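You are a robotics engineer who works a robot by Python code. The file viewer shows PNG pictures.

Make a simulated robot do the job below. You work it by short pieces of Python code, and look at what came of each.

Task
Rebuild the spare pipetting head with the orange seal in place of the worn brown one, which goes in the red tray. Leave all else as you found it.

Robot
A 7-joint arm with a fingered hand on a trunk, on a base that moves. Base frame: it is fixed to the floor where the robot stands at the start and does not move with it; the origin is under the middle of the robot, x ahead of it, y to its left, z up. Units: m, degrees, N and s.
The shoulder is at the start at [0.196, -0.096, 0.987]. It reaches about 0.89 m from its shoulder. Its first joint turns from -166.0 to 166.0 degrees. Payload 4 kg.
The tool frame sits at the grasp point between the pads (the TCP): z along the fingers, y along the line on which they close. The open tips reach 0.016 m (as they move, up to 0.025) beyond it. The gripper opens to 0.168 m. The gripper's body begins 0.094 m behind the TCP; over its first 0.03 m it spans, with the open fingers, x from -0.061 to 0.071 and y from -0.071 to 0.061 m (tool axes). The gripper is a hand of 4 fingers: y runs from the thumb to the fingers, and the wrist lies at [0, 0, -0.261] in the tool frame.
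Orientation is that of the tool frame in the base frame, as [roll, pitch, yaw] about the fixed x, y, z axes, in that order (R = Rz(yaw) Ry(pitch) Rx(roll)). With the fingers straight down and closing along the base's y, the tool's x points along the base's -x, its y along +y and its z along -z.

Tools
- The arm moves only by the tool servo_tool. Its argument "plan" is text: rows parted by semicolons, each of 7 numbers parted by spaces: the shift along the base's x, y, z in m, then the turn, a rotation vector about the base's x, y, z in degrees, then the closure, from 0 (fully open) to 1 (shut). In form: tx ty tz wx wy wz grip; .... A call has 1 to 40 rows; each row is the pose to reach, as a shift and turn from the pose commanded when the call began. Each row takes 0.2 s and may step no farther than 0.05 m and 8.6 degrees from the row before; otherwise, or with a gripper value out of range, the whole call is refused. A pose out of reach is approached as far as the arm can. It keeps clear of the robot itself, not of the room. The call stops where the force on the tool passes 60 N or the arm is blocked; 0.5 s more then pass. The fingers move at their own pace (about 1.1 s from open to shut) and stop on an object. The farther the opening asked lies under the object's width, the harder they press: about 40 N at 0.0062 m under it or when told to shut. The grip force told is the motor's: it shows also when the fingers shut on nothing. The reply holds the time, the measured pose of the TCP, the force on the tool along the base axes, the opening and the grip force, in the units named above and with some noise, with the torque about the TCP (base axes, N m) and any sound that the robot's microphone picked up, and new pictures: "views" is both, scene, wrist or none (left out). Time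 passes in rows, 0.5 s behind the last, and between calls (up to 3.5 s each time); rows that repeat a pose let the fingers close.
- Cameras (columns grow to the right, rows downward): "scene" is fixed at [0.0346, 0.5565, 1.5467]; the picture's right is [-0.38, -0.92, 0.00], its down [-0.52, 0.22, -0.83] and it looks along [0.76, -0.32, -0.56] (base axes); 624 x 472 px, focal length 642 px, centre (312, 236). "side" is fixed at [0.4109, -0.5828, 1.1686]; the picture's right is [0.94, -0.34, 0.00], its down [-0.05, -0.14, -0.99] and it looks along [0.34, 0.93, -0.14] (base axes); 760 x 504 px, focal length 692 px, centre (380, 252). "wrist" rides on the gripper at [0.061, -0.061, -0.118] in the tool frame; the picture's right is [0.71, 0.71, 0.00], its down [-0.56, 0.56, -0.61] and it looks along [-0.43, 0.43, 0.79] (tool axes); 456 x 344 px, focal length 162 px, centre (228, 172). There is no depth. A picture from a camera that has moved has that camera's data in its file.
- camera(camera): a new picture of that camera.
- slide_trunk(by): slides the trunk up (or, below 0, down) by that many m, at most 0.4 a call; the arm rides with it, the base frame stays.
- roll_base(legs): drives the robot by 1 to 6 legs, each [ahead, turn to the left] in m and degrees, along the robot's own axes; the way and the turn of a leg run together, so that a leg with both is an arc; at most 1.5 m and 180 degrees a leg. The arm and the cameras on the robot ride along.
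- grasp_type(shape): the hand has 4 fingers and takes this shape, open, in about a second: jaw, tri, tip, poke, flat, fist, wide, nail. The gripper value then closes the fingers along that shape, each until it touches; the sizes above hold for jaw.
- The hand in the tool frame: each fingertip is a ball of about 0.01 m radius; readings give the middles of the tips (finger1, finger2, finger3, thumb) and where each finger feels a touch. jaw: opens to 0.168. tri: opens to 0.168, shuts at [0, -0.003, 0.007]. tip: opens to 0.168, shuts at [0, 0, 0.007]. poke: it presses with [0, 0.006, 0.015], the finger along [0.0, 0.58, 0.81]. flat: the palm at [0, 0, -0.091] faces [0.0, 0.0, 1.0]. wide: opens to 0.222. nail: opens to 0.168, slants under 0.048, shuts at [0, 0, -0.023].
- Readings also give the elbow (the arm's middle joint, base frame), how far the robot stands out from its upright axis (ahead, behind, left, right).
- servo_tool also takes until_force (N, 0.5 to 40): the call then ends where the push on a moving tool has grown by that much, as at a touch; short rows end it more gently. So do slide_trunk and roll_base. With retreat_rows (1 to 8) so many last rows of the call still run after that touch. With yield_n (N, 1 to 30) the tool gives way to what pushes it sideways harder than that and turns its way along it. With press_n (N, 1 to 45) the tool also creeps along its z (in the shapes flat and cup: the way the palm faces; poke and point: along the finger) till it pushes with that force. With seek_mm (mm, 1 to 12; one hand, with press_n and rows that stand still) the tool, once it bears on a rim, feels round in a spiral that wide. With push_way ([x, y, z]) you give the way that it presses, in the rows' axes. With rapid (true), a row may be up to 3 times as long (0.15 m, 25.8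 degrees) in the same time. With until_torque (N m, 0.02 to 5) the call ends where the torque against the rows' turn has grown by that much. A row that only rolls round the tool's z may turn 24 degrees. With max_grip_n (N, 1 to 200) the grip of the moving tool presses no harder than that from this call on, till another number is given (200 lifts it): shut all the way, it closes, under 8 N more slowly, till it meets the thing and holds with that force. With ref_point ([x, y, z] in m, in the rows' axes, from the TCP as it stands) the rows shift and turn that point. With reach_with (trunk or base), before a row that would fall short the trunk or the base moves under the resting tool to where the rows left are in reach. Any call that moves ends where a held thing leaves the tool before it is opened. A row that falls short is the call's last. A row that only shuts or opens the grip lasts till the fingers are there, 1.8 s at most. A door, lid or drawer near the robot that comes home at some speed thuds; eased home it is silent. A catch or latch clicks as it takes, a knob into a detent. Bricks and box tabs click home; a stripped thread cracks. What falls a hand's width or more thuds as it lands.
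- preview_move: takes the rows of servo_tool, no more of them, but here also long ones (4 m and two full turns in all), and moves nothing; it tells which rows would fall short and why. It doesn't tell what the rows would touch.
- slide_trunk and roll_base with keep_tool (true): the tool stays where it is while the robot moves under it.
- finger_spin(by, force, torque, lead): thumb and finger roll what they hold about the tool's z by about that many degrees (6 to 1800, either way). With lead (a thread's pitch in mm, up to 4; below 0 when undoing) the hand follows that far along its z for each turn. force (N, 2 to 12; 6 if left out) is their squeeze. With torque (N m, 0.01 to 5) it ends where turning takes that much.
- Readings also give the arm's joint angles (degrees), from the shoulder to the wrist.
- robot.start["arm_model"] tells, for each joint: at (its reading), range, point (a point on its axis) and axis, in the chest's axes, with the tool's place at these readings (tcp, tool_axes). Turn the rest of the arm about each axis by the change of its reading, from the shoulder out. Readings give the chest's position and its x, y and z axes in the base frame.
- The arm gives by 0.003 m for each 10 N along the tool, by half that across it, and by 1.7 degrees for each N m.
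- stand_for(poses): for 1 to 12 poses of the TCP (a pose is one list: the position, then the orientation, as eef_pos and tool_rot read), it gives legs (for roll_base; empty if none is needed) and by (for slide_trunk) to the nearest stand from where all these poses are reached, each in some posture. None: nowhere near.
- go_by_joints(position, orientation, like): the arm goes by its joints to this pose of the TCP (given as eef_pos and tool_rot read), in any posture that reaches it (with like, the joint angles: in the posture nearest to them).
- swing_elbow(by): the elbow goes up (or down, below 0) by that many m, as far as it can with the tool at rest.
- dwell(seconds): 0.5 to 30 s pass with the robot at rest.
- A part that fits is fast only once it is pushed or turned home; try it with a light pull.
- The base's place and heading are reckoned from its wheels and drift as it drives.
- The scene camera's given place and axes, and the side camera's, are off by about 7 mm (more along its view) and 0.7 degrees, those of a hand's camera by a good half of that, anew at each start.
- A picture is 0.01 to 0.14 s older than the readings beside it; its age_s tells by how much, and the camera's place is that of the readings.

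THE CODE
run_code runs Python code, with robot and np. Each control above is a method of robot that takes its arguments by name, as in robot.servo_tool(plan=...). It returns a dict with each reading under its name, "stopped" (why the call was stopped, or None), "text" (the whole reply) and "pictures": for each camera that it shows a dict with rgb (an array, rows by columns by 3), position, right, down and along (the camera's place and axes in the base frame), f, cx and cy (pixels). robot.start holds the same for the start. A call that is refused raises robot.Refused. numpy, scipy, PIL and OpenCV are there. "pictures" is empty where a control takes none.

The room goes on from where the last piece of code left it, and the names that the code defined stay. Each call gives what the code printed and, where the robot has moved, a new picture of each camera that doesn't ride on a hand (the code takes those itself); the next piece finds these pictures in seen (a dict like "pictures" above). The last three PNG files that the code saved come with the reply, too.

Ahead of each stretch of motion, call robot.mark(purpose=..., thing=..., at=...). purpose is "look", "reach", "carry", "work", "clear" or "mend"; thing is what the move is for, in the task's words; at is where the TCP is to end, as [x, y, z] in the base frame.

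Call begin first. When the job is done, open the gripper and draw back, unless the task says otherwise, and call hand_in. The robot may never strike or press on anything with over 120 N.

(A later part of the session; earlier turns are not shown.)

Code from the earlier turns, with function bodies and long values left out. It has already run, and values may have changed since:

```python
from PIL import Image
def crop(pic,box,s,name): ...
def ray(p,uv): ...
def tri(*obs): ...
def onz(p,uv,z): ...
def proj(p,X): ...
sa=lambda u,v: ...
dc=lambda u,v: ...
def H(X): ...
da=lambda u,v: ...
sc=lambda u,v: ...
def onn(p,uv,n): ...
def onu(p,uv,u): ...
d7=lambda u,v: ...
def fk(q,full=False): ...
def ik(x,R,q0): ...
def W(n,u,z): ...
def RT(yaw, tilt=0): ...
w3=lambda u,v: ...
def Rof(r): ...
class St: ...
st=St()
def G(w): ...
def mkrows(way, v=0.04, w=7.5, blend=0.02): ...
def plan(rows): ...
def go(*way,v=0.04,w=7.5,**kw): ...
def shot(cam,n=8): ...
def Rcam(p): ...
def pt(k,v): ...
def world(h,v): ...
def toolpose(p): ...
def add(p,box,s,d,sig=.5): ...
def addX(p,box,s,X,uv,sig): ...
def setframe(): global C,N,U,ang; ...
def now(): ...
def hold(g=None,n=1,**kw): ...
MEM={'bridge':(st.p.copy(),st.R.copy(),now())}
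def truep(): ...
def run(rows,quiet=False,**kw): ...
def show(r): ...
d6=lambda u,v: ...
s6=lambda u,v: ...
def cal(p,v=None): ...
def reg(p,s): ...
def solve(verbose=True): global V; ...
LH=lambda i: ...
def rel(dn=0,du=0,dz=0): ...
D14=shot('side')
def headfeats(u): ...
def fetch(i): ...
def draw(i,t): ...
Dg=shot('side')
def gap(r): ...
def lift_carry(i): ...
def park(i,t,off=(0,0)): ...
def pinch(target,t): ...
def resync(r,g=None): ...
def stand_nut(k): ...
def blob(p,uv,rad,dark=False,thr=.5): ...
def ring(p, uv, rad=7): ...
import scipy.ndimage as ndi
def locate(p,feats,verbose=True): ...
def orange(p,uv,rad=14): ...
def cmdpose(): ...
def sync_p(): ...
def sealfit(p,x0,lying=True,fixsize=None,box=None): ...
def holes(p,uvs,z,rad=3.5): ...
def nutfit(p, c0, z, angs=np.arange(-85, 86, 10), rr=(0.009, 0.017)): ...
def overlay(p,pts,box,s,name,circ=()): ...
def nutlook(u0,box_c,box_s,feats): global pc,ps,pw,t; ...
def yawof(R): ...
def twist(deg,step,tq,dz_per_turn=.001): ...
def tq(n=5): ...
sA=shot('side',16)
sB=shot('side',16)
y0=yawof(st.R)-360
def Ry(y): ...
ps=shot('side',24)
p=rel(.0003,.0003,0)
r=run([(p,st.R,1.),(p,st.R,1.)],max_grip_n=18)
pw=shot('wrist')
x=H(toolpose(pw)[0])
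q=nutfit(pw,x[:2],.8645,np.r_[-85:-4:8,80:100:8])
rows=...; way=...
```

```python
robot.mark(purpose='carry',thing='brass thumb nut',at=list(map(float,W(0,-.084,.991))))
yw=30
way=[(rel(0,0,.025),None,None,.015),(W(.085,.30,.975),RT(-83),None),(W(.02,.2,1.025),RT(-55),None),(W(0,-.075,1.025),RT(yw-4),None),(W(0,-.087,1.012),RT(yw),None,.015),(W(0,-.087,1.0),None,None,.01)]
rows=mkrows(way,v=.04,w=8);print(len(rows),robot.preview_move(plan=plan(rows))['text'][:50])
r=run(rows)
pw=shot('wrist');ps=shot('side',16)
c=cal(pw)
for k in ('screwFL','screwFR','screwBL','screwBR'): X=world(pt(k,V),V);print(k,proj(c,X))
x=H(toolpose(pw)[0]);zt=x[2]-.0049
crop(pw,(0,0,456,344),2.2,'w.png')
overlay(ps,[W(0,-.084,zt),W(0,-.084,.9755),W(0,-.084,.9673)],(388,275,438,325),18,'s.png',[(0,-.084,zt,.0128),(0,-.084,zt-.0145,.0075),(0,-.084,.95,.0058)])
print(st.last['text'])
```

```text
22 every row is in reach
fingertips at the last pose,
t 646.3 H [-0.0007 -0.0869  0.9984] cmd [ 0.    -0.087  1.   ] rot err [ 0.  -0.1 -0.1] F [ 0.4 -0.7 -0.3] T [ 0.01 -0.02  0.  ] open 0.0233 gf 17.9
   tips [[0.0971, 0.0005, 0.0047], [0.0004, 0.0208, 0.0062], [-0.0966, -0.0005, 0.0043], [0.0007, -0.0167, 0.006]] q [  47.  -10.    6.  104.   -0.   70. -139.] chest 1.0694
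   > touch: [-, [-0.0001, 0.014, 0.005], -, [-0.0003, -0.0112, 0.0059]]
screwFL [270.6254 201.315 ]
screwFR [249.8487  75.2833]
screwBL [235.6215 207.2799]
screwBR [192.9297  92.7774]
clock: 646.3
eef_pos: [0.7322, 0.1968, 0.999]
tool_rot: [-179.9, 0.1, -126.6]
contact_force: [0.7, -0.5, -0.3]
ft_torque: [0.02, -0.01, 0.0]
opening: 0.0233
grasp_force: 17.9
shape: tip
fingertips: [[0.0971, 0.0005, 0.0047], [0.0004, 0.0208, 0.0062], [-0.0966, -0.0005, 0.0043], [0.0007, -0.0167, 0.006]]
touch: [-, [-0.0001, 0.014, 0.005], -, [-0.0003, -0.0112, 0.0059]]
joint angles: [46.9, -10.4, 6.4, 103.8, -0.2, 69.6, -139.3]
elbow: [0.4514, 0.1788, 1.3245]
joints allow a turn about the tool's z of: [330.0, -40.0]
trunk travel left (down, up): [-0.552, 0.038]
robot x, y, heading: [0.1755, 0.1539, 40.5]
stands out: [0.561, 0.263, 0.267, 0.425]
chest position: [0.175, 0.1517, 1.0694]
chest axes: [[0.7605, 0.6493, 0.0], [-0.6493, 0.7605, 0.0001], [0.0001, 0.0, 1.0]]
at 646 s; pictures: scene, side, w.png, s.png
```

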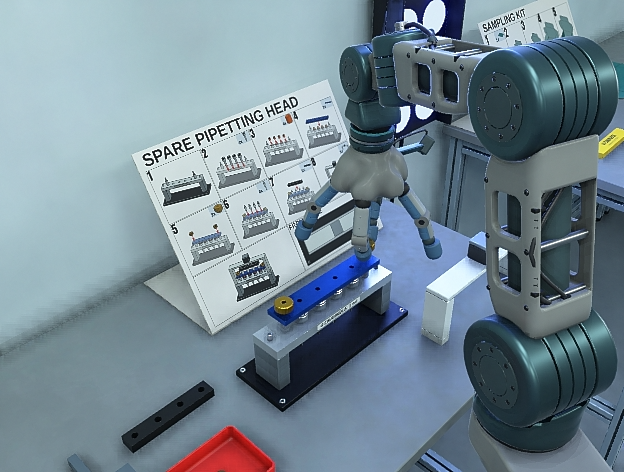

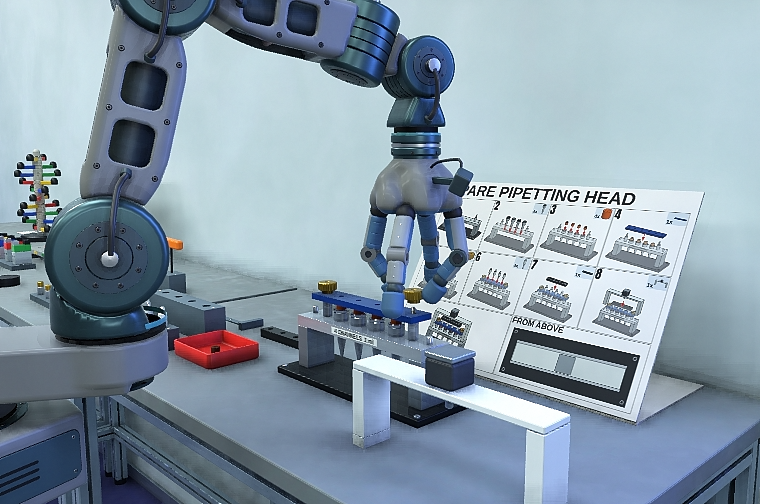

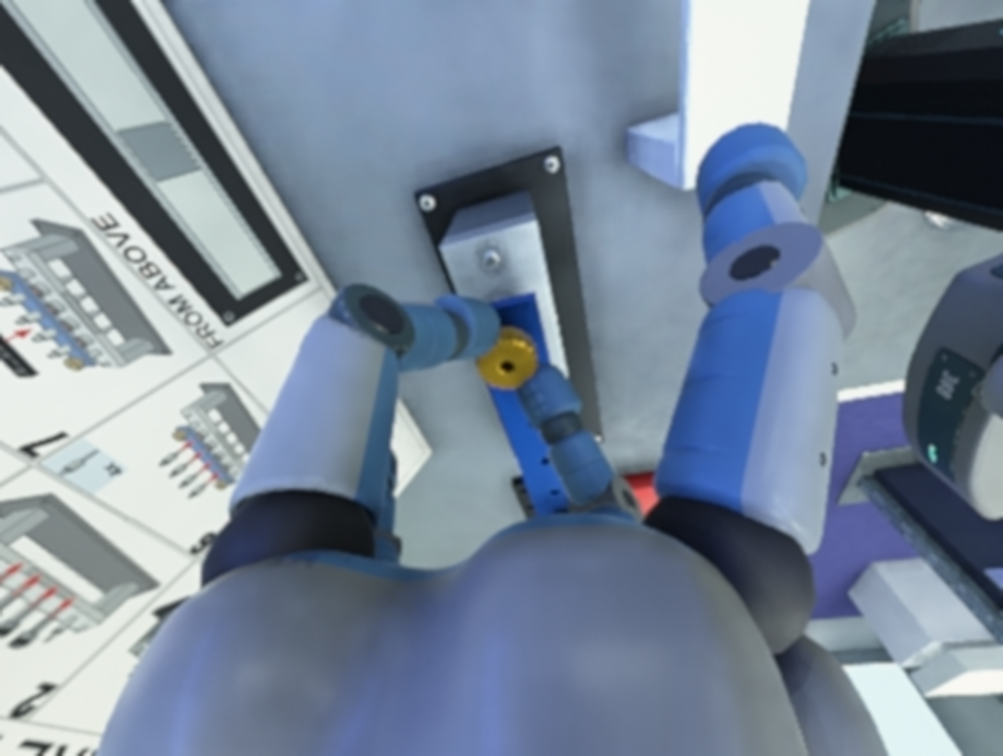

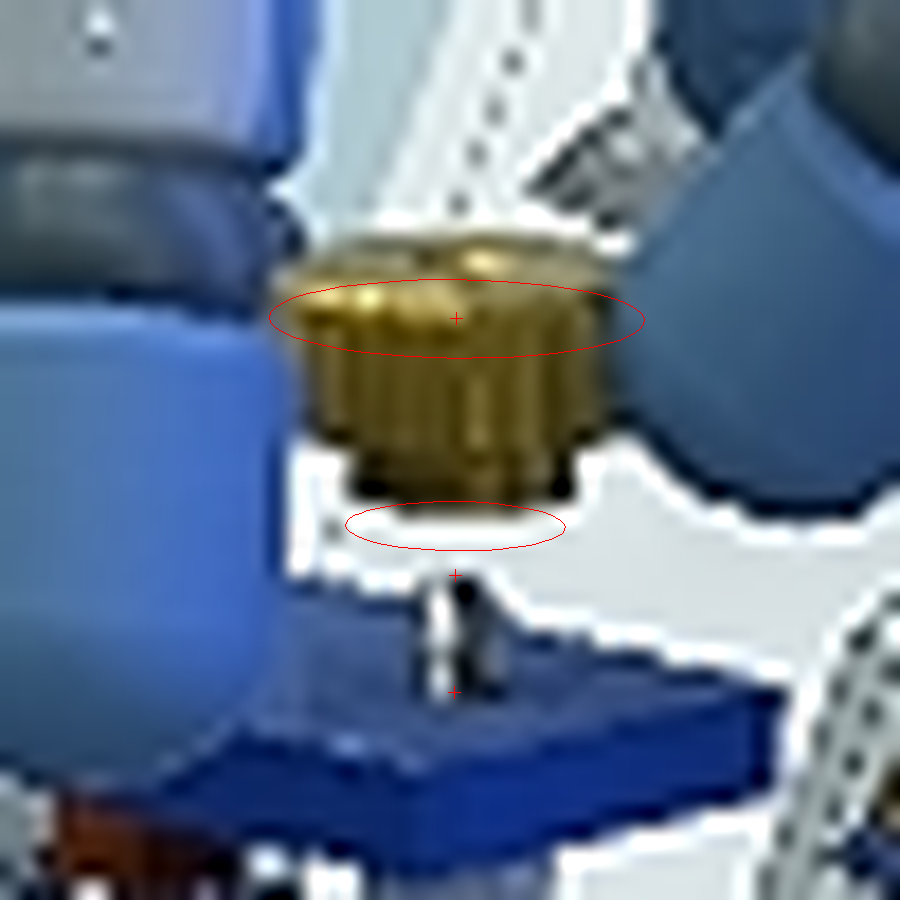

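```python
def bright(p,uv,rad):
    a=p['rgb'].astype(float).mean(2);yy,xx=np.mgrid[:a.shape[0],:a.shape[1]]+.5;uv=np.array(uv,float)
    for _ in range(4):
        m=np.hypot(xx-uv[0],yy-uv[1])<rad;lo=np.percentile(a[m],15);hi=a[m].max();w=(a>lo+.45*(hi-lo))&m
        w=ndi.binary_fill_holes(w);uv=np.array([xx[w].mean(),yy[w].mean()])
    return uv
f=[('screwFR',tuple(bright(pw,(551/2.2,164/2.2),4.6))),('screwBR',tuple(bright(pw,(427/2.2,202/2.2),4.6)))];print(f)
t=locate(pw,f);t2=locate(pw,[('screwFR',4.5,0),('screwBR',4.5,0)]);print(locate.obs)
x=H(toolpose(pw)[0]);q=nutfit(pw,x[:2]+[-.001,.002],x[2]-.0045,np.r_[-85:-4:8,80:100:8]);print(q,q[0][:2]-x[:2],q[0][:2]-x[:2]+t[:2])
pc=shot('scene',12)
overlay(pc,[W(0,-.084,.996),W(0,-.084,.9755)],(345,225,395,275),18,'c.png',[(0,-.084,.996,.0128)])
d_=t-x
overlay(pw,[W(-d_[0],.0-.111-d_[1],.9333-d_[2]),W(-d_[0],-.084-d_[1],.996-d_[2])],(200,105,270,185),12,'w.png',[(-d_[0],-.084-d_[1],t[2]-.0045-d_[2],.0128)])
```

```text
[('screwFR', (np.float64(251.53571428571428), np.float64(74.42857142857143))), ('screwBR', (np.float64(194.36111111111111), np.float64(92.11111111111111)))]
located [ 0.0014 -0.0866  0.9984] read [-0.0007 -0.0869  0.9984] drot [ 0.04 -0.07  0.  ] res [-0.1  0.1 -0.1 -0. ]
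located [ 0.0016 -0.0867  0.9988] read [-0.0007 -0.0869  0.9984] drot [ 0.04 -0.1   0.06] res [-0.1 -0.1 -0.1  0.1]
[(array([0.7119, 0.1385, 0.8599]), array([251.75,  74.65])), (array([0.7892, 0.1722, 0.8599]), array([194.6765,  91.9118]))]
(array([-0.0016, -0.084 ,  0.0126]), 14, np.float64(0.00014041667019684686)) [-0.0009  0.0029] [ 0.0005 -0.0837]
at 646 s; pictures: c.png, w.png
```

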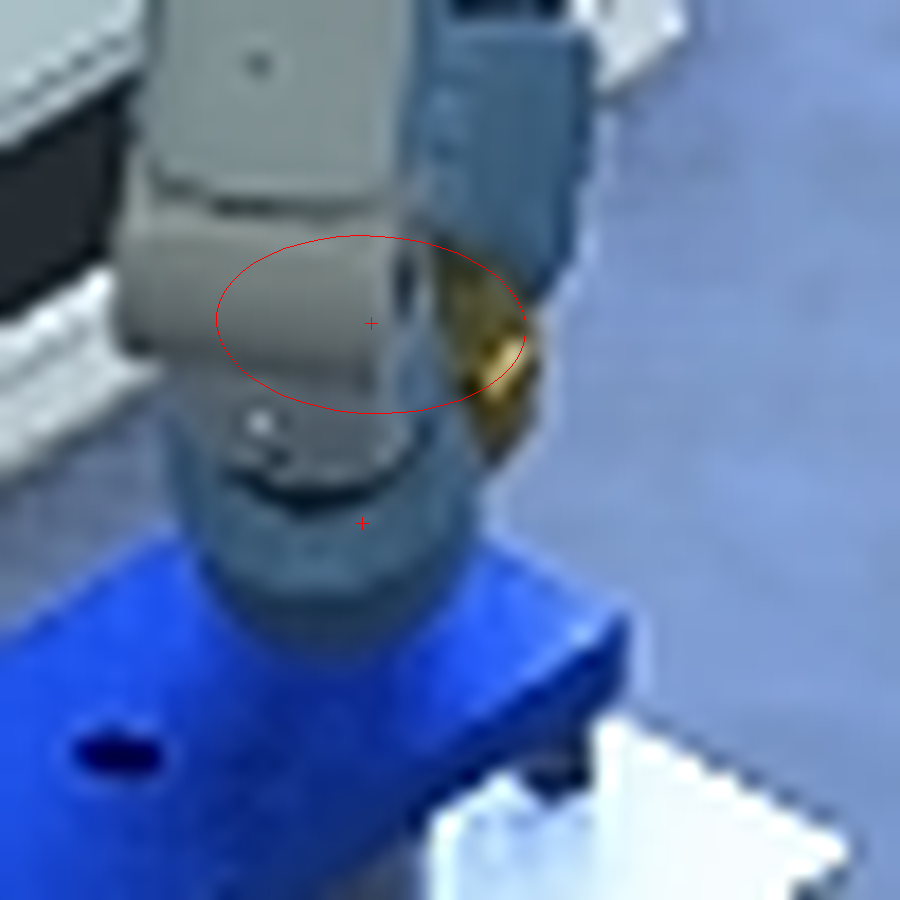

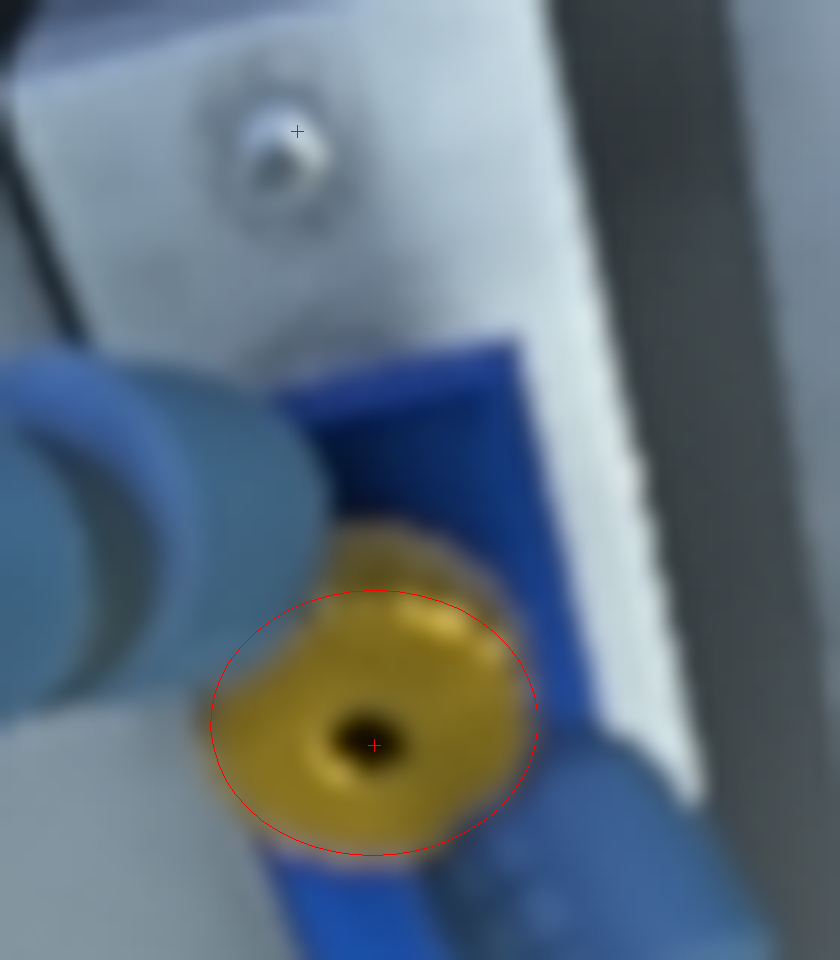

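```python
a=rel(.0001,.0001,-.003);b=a.copy();b[2]=.988
r=go((a,None,None,.003),(b,None,None,.0015),until_force=3)
pw=shot('wrist');ps=shot('side',16)
x=H(toolpose(pw)[0]);zt=.9865
overlay(ps,[W(0,-.084,zt),W(0,-.084,.9673)],(388,275,438,325),18,'s.png',[(0,-.084,zt,.0128),(0,-.084,zt-.0145,.0075)])
t=locate(pw,[('screwFR',4.5,0),('screwBR',4.5,0)])
q=nutfit(pw,x[:2]+[-.001,.002],x[2]-.0035,np.r_[-85:-4:8,80:100:8]);print(q,q[0][:2]-x[:2],q[0][:2]-x[:2]+t[:2])
crop(pw,(200,105,270,185),12,'w.png')
```

```text
t 648.9 H [ 0.0006 -0.0859  0.9893] cmd [ 0.0001 -0.0869  0.9893] rot err [ 0.1 -0.2 -0.2] F [0.6 0.6 1.2] T [-0.01  0.   -0.07] open 0.0232 gf 18.2
   tips [[0.0971, 0.0005, 0.0047], [0.0004, 0.0208, 0.0062], [-0.0966, -0.0005, 0.0043], [0.0007, -0.0167, 0.006]] q [  47.  -10.    7.  105.   -0.   68. -139.] chest 1.0694
   > touch: [-, [-0.0004, 0.0138, 0.006], -, [0.0004, -0.011, 0.0063]]
   > stopped in row 9: the force on the tool changed by as much as was asked; the commanded pose now lies on the row's line, as far along as the tool got
located [ 0.0018 -0.086   0.9887] read [ 0.0006 -0.0859  0.9893] drot [ 0.02 -0.04  0.02] res [-0.2  0.   0.1 -0. ]
(array([-0.0003, -0.0833,  0.0125]), 14, np.float64(0.0001594786245345504)) [-0.0009  0.0025] [ 0.0009 -0.0835]
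at 649 s; pictures: scene, side, s.png, w.png
```

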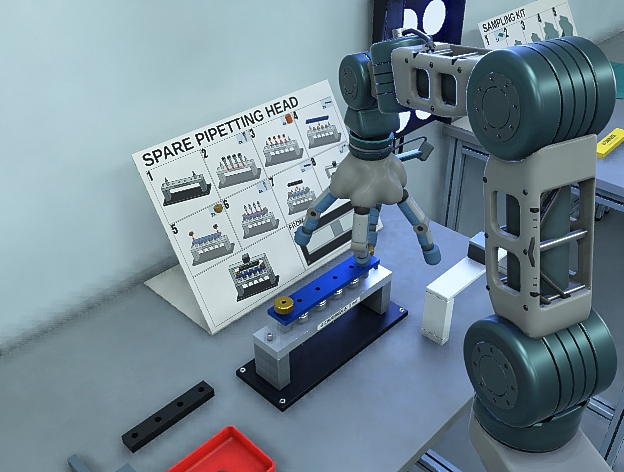

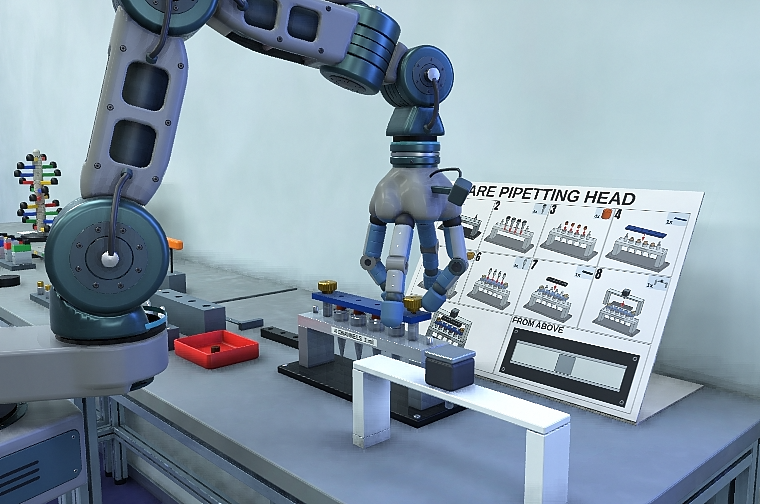

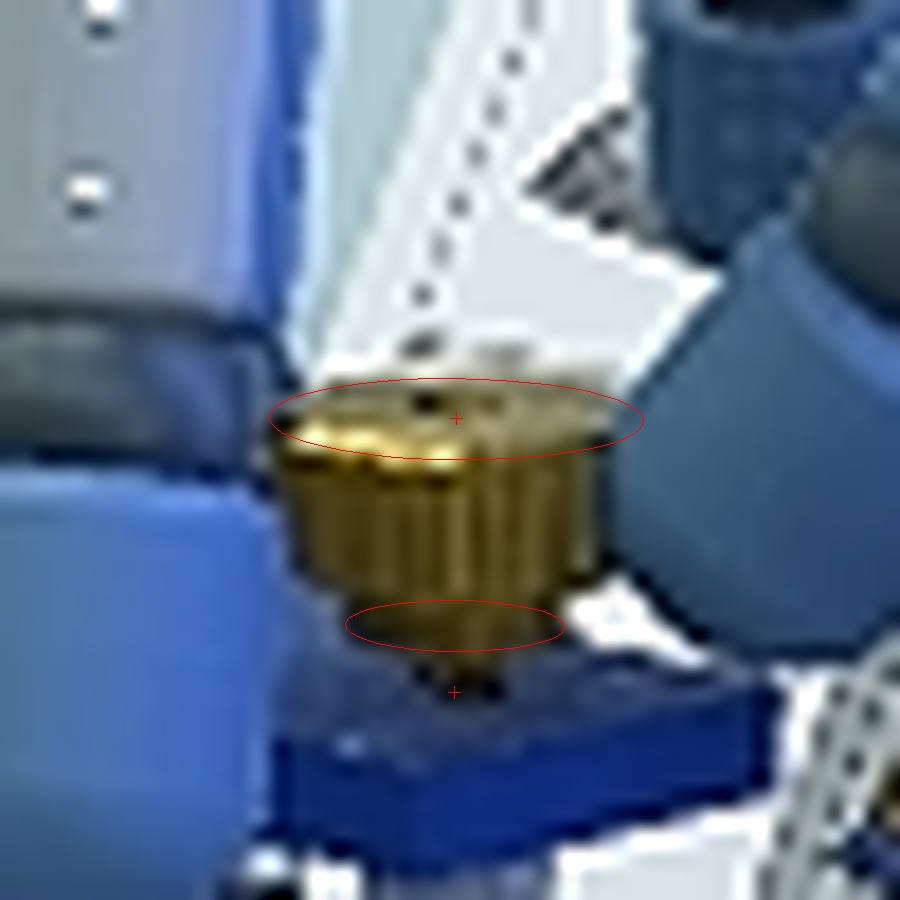

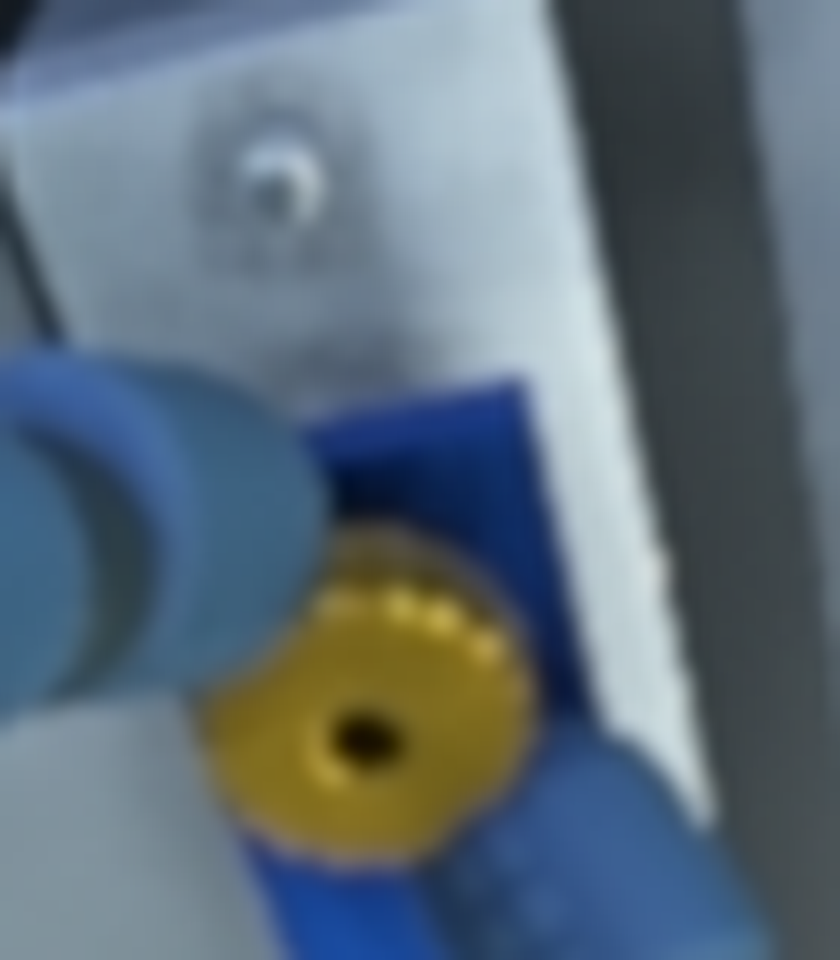

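```python
robot.mark(purpose='work',thing='brass thumb nut',at=list(map(float,W(0,-.084,.987))))
AX=np.array([-.0013,-.0852])
st.yaw=30.
def rollplan(steps):  # steps: (p, yaw, g), yaw unwrapped
    return '; '.join(' '.join('%.5f'%x for x in np.r_[p-st.p,0,0,y-st.yaw,g]) for p,y,g in steps)
def roll(steps,quiet=False,**kw):
    r=robot.servo_tool(plan=rollplan(steps),**kw);st.last=r
    p,y,g=steps[-1]
    if r['stopped']:
        x,R=truep();a=np.degrees(np.arctan2((R@RT(0).T)[1,0],(R@RT(0).T)[0,0]))
        ys=np.array([s[1] for s in steps]);lo,hi=min(ys.min(),st.yaw),max(ys.max(),st.yaw)
        y=min([a-360,a,a+360],key=lambda v:max(lo-v,v-hi,0));p=steps[int(np.argmin(abs(ys-y)))][0]
    st.p,st.yaw,st.R,st.g=p,y,RT(y),g
    if not quiet: show(r);print('yaw',round(y,1))
    return r
def prof(total,step):
    n=int(np.ceil(abs(total)/step))+1;w=np.ones(n);w[0]=w[-1]=.5;return np.cumsum(w)/w.sum()
h=H(st.p);off=h[:2]-AX;steps=[]
for s in prof(300,14):
    a=np.radians(-300*s);o=np.array([[np.cos(a),-np.sin(a)],[np.sin(a),np.cos(a)]])@off*(1-.8*s)
    steps.append((W(AX[0]+o[0],AX[1]+o[1],h[2]-.0003-.00085*s),30-300*s,1.))
print(robot.preview_move(plan=rollplan(steps))['text'][:200])
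r=roll(steps,until_torque=.15)
ps=shot('side',16);pw=shot('wrist')
overlay(ps,[W(0,-.084,zt),W(0,-.084,.9673)],(388,275,438,325),18,'s.png',[(0,-.084,zt,.0128),(0,-.084,zt-.0145,.0075)])
crop(pw,(0,0,456,344),2.2,'w.png')
```

```text
every row is in reach
fingertips at the last pose, as now bent (base frame): [[0.77, 0.109, 0.983], [0.712, 0.19, 0.982], [0.692, 0.287, 0.983], [0.746, 0.205, 0.982]]
t 653.8 H [ 0.0008 -0.0843  0.9898] cmd [-0.0009 -0.0851  0.9881] rot err [ 0.  -0.  -0.2] F [3.2 1.8 1. ] T [ 0.06 -0.09  0.02] open 0.0231 gf 18.0
   tips [[0.0971, 0.0005, 0.0047], [0.0003, 0.019, 0.0051], [-0.0966, -0.0005, 0.0043], [-0.0003, -0.0175, 0.006]] q [  9.  44.  14.  97.  -0.  70. 145.] chest 1.0694
   > touch: [-, [-0.0002, 0.0133, 0.0045], -, [0.0001, -0.0123, 0.0066]]
yaw -270.0
at 654 s; pictures: scene, side, s.png, w.png
```

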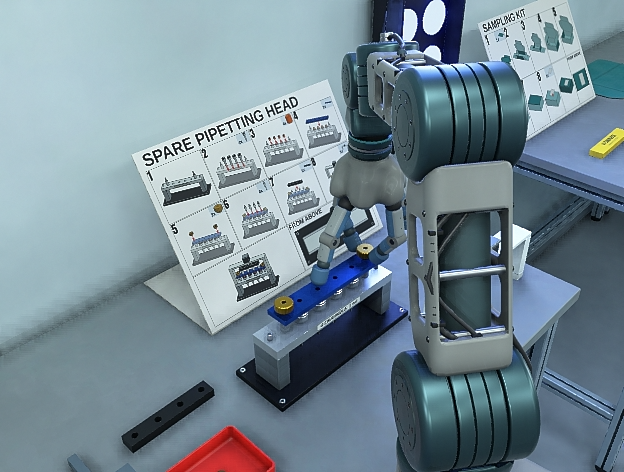

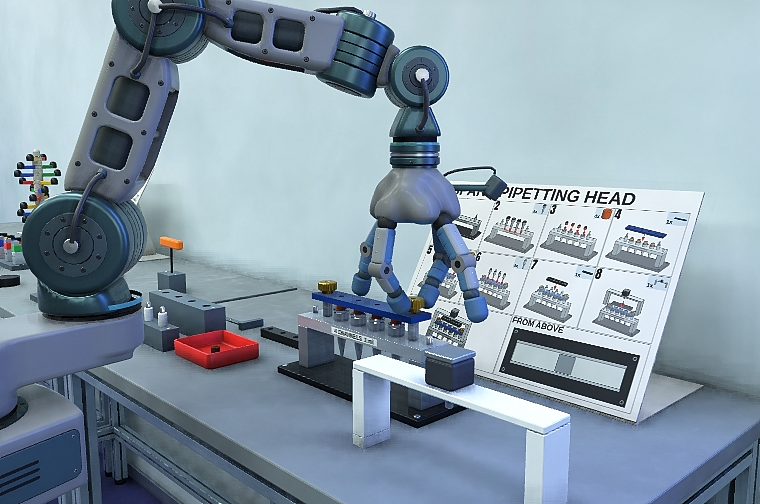

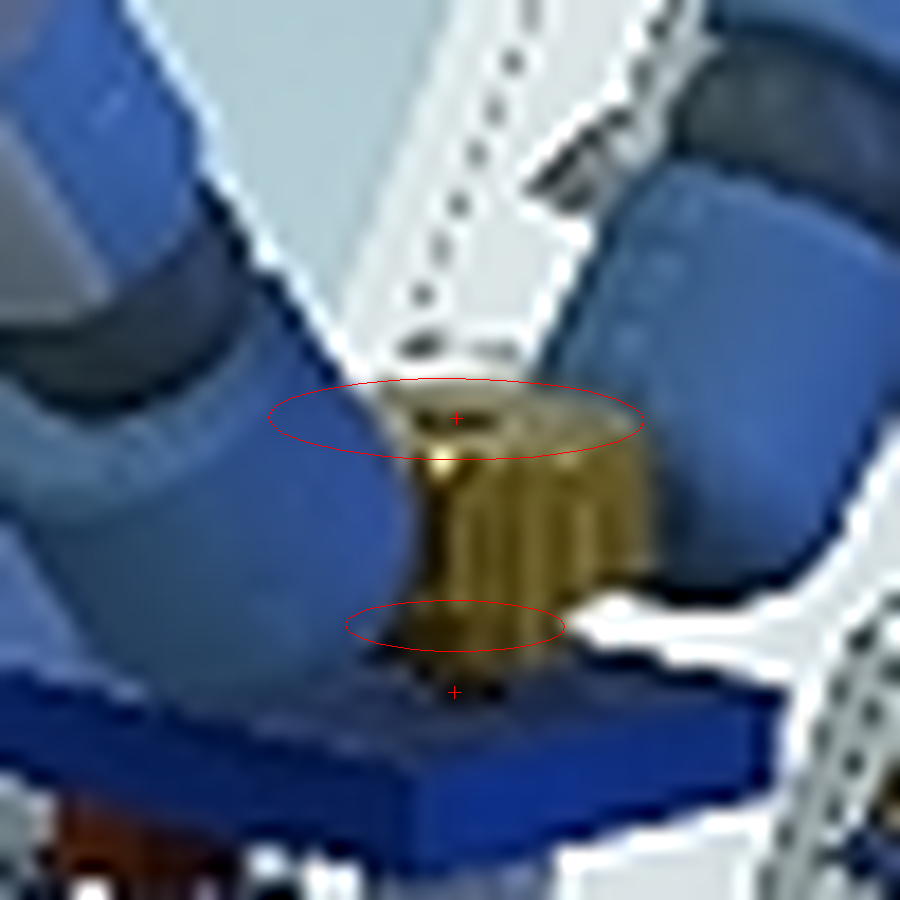

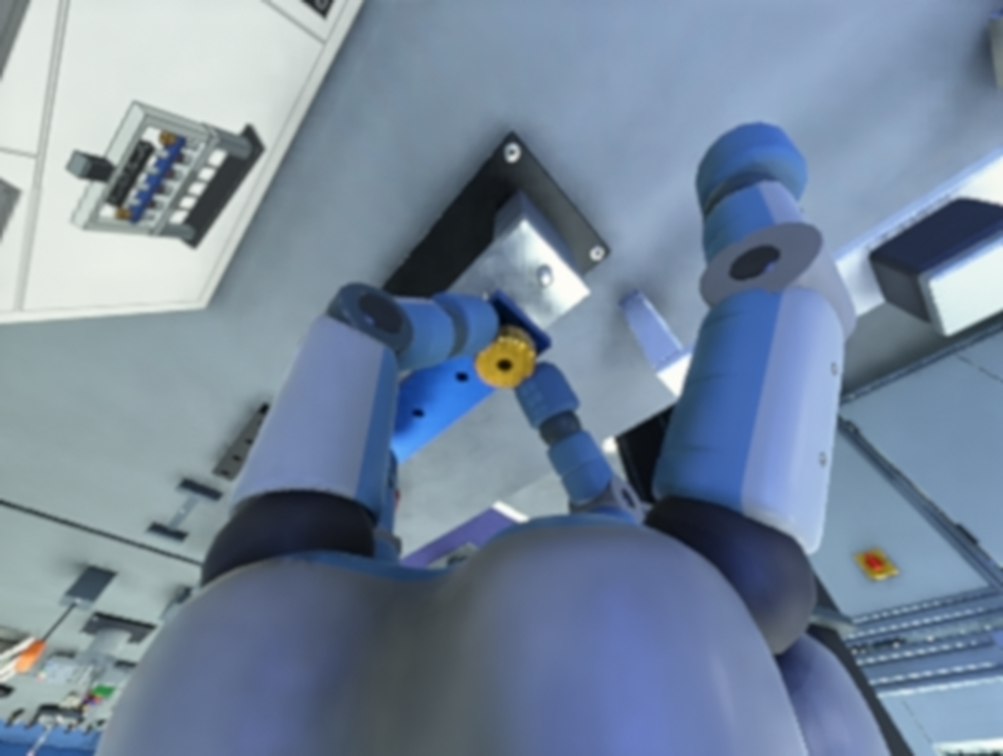

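```python
AX=np.array([-.0007,-.085])
def stroke(z,step=20,tqs=.16,deg=300):
    p=W(AX[0],AX[1],z);y0=st.yaw;g=G(.038)
    steps=[(st.p,y0,g)]+[(st.p+(p-st.p)*s,y0+(30-y0)*s,g) for s in prof(30-y0,22)]+[(p,30.,1.)]
    r=roll(steps,quiet=True,max_grip_n=25);print('regrip',r['opening'],r['grasp_force'],r.get('touch'),r['contact_force'],r['stopped'])
    assert .019<r['opening']<.028 and not r['stopped']
    r=roll([(p-np.array([0,0,.001*deg*s/360]),30-deg*s,1.) for s in prof(deg,step)],until_torque=tqs)
    return r
for z in (.9885,.988):
    r=stroke(z)
    if r['stopped']: break
ps=shot('side',16)
overlay(ps,[W(0,-.084,zt),W(0,-.084,.9673)],(388,275,438,325),18,'s.png',[(0,-.084,zt,.0128),(0,-.084,zt-.0145,.0075)])
```

```text
regrip 0.0231 24.7 [None, [0.0, 0.0122, 0.0062], None, [-0.0002, -0.012, 0.0052]] [-1.0, 0.1, -0.4] None
t 663.7 H [ 0.0016 -0.0837  0.9876] cmd [-0.0007 -0.085   0.9877] rot err [ 0.2  0.  -0.3] F [2.5 0.2 0. ] T [-0.02 -0.    0.02] open 0.0232 gf 25.7
   tips [[0.1082, 0.0002, -0.0001], [0.0, 0.0185, 0.0055], [-0.1087, 0.0002, -0.0003], [0.0003, -0.0176, 0.0055]] q [  8.  45.  14.  97.  -1.  70. 145.] chest 1.0684
   > touch: [-, [0.0004, 0.013, 0.007], -, [-0.0003, -0.0117, 0.0049]]
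yaw -270.0
regrip 0.0216 25.0 [None, [-0.0007, 0.0133, 0.0059], None, [0.0001, -0.0126, 0.0056]] [0.5, -0.5, 0.3] None
t 673.2 H [ 0.0012 -0.0851  0.9877] cmd [-0.0007 -0.085   0.9872] rot err [ 0.4  0.3 -0.2] F [-0.4  0.6  0.5] T [0.01 0.03 0.02] open 0.0216 gf 25.0
   tips [[0.0985, 0.0001, 0.0053], [0.0, 0.0185, 0.0055], [-0.109, -0.0001, -0.0006], [0.0001, -0.0184, 0.0064]] q [  8.  45.  14.  96.  -1.  70. 145.] chest 1.0684
   > touch: [-, [0.0001, 0.0131, 0.006], -, [0.0009, -0.0122, 0.0053]]
yaw -270.0
at 673 s; pictures: scene, side, s.png
```

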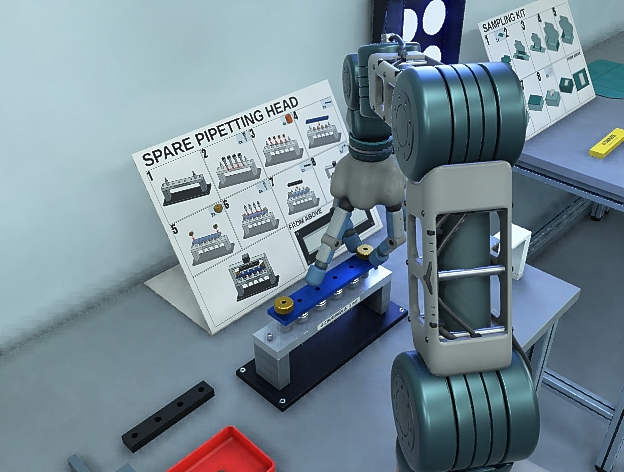

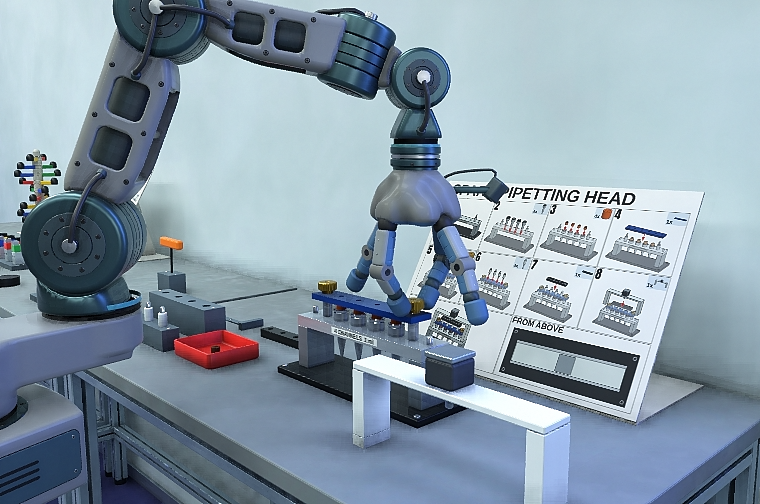

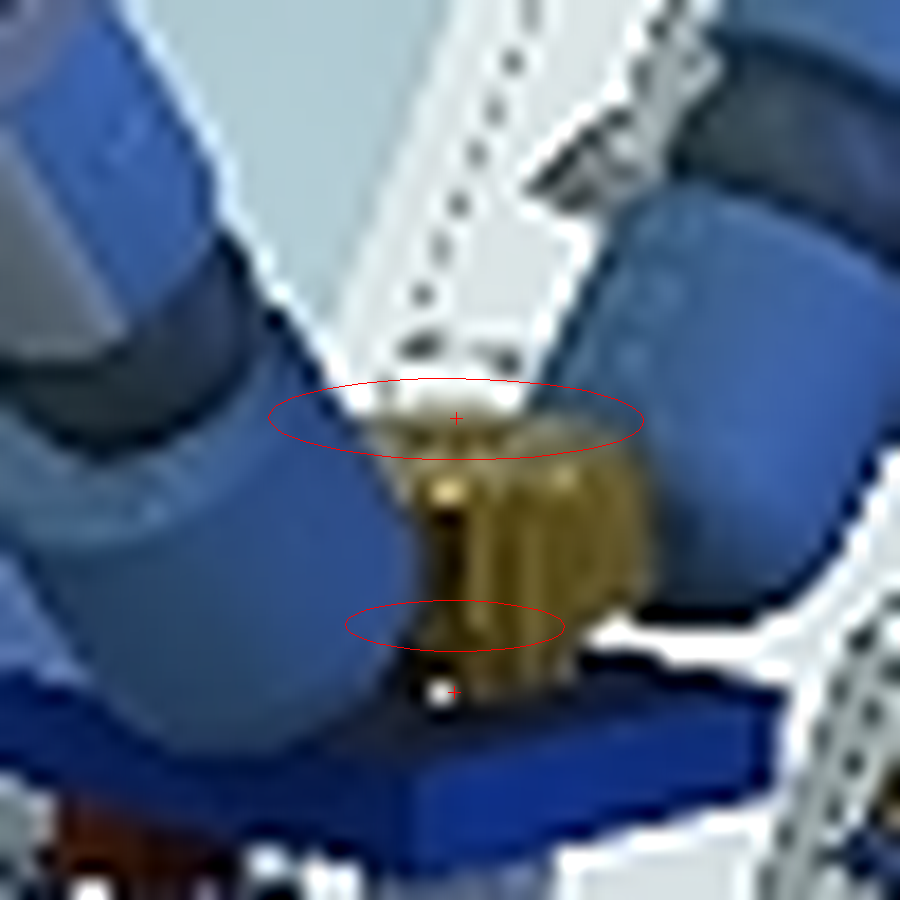

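```python
r=stroke(.9877)
if not r['stopped'] and r['ft_torque'][2]<.08: r=stroke(.9875,step=16)
ps=shot('side',16)
Image.fromarray(np.hstack([np.asarray(Image.fromarray(v['rgb']).crop((393,285,433,320)).resize((720,630),Image.BICUBIC)) for v in (ps,D14)])).save('t.png')
```

```text
regrip 0.0214 24.4 [None, [-0.0007, 0.0125, 0.0058], None, [0.0, -0.0122, 0.0058]] [1.6, -0.6, 0.0] None
t 682.3 H [ 0.0012 -0.0844  0.9882] cmd [-0.0007 -0.085   0.9869] rot err [ 0.3 -0.2 -0. ] F [3.7 0.1 0.6] T [-0.04 -0.02  0.03] open 0.022 gf 25.6
   tips [[0.0974, -0.0003, 0.004], [0.0006, 0.0187, 0.0055], [-0.0986, -0.0003, 0.0048], [0.0001, -0.0184, 0.0064]] q [  8.  46.  14.  97.  -1.  69. 145.] chest 1.0684
   > touch: [-, [0.0, 0.0126, 0.0067], -, [-0.0005, -0.0119, 0.0059]]
yaw -270.0
regrip 0.0213 24.6 [None, [-0.0001, 0.0128, 0.0064], None, [0.0, -0.0124, 0.0048]] [0.2, 0.9, 0.1] None
t 692.4 H [ 0.0001 -0.0847  0.9873] cmd [-0.0007 -0.085   0.9867] rot err [0.2 0.1 0.1] F [ 2.5 -2.  -0.2] T [-0.01  0.02  0.15] open 0.0214 gf 25.2
   tips [[0.098, -0.0001, 0.0044], [-0.0001, 0.0189, 0.006], [-0.0977, -0.0003, 0.0058], [0.0005, -0.019, 0.0064]] q [  8.  46.  14.  96.  -0.  70. 144.] chest 1.0684
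   > touch: [-, [0.0, 0.0132, 0.0069], -, [0.0007, -0.0128, 0.0066]]
yaw -270.0
at 692 s; pictures: scene, side, t.png
```

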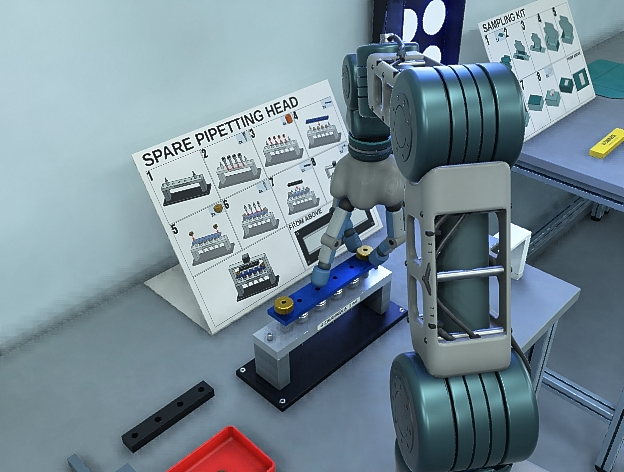

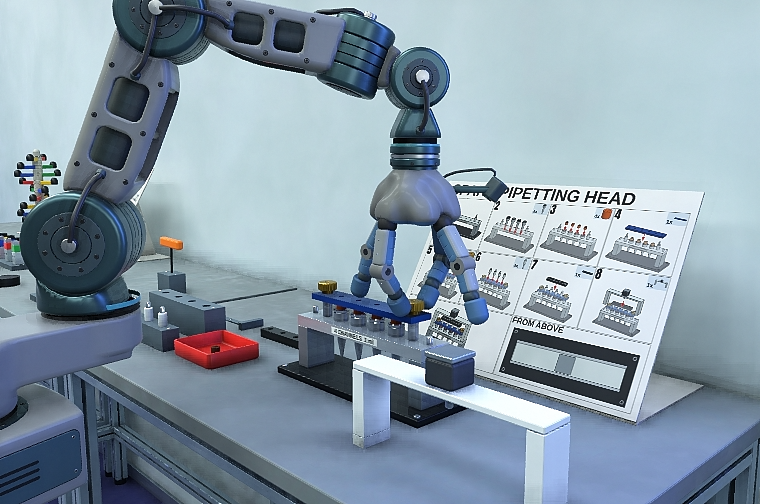

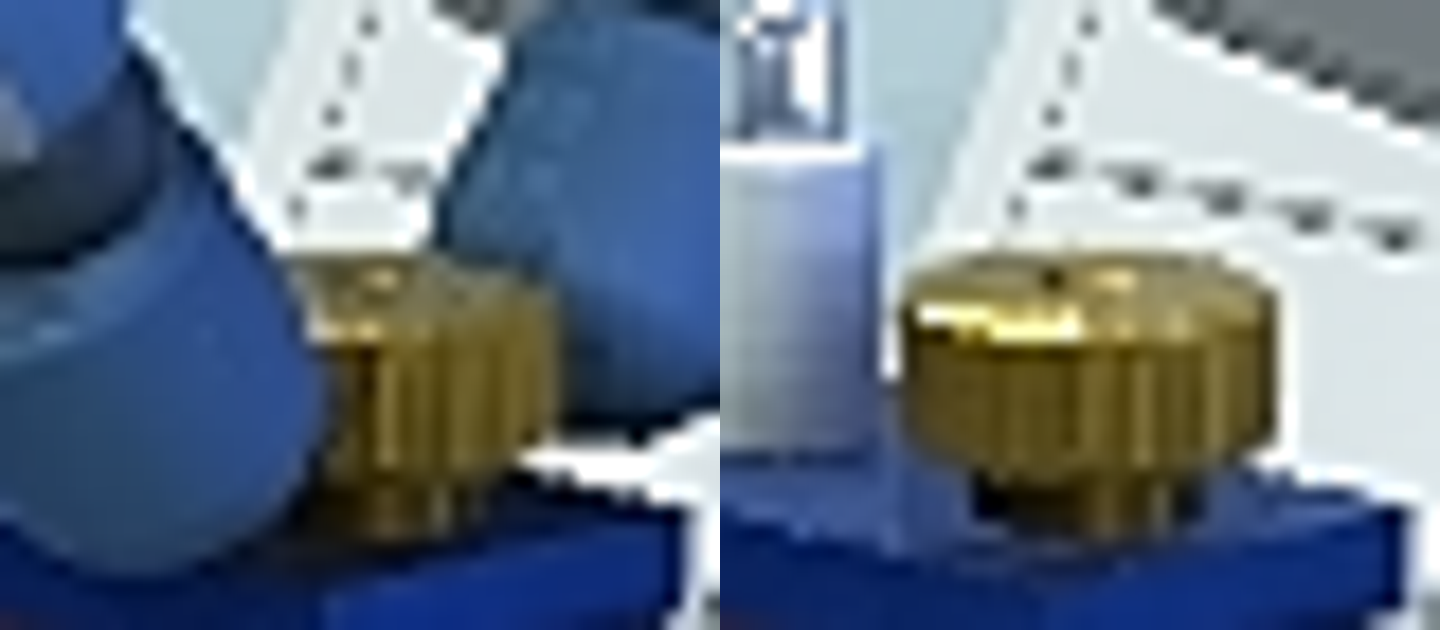

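```python
r=roll([(st.p,st.yaw-25*s,1.) for s in prof(25,6)],until_torque=.12,max_grip_n=32)
tq(2)
```

```text
t 694.0 H [ 0.0002 -0.0849  0.9876] cmd [-0.0007 -0.085   0.9867] rot err [0.1 0.3 0.4] F [-0.5  1.3  0.1] T [0.02 0.05 0.19] open 0.0219 gf 32.5
   tips [[0.0964, -0.0002, 0.0051], [-0.0002, 0.0183, 0.0055], [-0.0977, -0.0003, 0.0058], [0.0003, -0.0189, 0.0051]] q [  5.  48.  15.  95.   0.  70. 168.] chest 1.0684
   > touch: [-, [0.0008, 0.0121, 0.0061], -, [-0.0003, -0.0128, 0.0046]]
yaw -295.0
[0.2, 0.18] 0.19
at 695 s; pictures: scene, side
```

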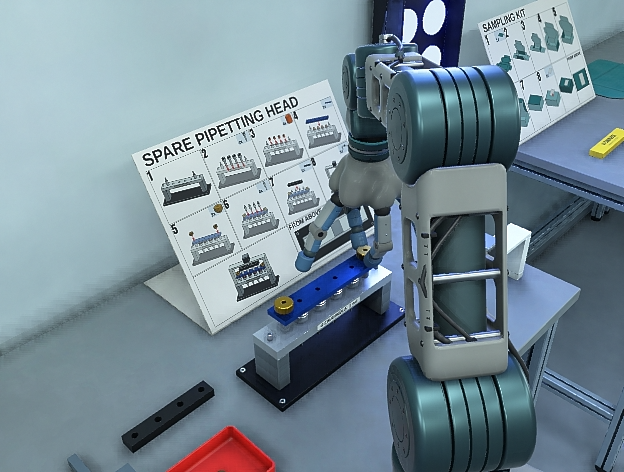

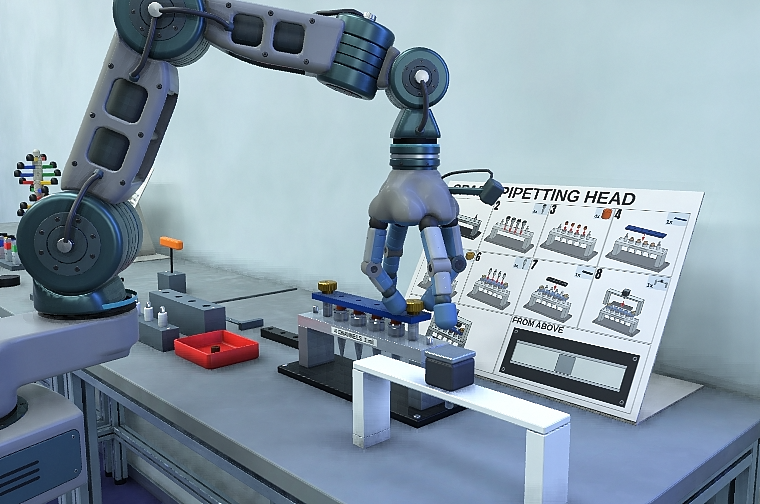

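```python
robot.mark(purpose='clear',thing='brass thumb nut',at=list(map(float,rel(0,0,.035))))
g=G(.038);p=st.p.copy();y=st.yaw
r=roll([(p,y,g)]+[(p+np.array([0,0,d]),y,g) for d in(.008,.022,.036)],quiet=True)
h4=H(MEM['park4'][0])
robot.mark(purpose='reach',thing='plunger',at=list(map(float,MEM['park4'][0])))
def path(pts,yaws,gs,v,w):
    pts=np.array([st.p]+pts);yaws=np.array([st.yaw]+yaws,float);gs=np.array([st.g]+gs);v=np.array(v)*np.ones(len(pts)-1)
    c=np.r_[0,np.cumsum(np.maximum(np.maximum(np.linalg.norm(np.diff(pts,axis=0),axis=1)/v,abs(np.diff(yaws))/w),.3))]
    s=prof(c[-1],1)*c[-1]
    return [(np.array([np.interp(x,c,pts[:,k]) for k in range(3)]),float(np.interp(x,c,yaws)),float(np.interp(x,c,gs))) for x in s]
pts=[W(-.03,.08,1.035),W(-.08,.33,1.025),W(h4[0],h4[1]+.001,.975),W(h4[0],h4[1]+.001,.938)]
def mk(w):
    s=path(pts,[-225,-120,-73,-73],[g]*4,[.04,.04,.035,.02],w)
    return [(p_,y_,g if i<3 else G(.028)) for i,(p_,y_,_) in enumerate(s)]
print(robot.preview_move(plan=rollplan(mk(8.3)))['text'][:80],len(mk(8.3)))
try: r=roll(mk(14))
except robot.Refused as e: print(e);r=roll(mk(8.3))
pw=shot('wrist');ps=shot('side',30)
crop(pw,(0,0,456,344),2.2,'w.png')
Image.fromarray(np.vstack([np.hstack([np.asarray(Image.fromarray(v['rgb']).crop(b).resize((600,520),Image.BICUBIC)) for v in (ps,Dg)]) for b in ((313,274,343,300),(398,293,428,319))])).save('t.png')
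```

```text
every row is in reach
fingertips at the last pose, as now bent (base frame): [[0 30
row 2 steps farther than a row can; nothing moved
t 703.8 H [-0.1096  0.5253  0.9387] cmd [-0.111   0.5243  0.938 ] rot err [-0.4 -0.2 -0.1] F [ 1.  -0.7  0.8] T [-0.02 -0.   -0.03] open 0.0282 gf 0.0
   tips [[0.1238, -0.0008, -0.0123], [0.0, 0.0239, 0.0056], [-0.1239, 0.0002, -0.0124], [0.0005, -0.0234, 0.0068]] q [-28.  -5.  18. 101.   0.  61.  33.] chest 1.0694
yaw -73.0
at 704 s; pictures: scene, side, w.png, t.png
```

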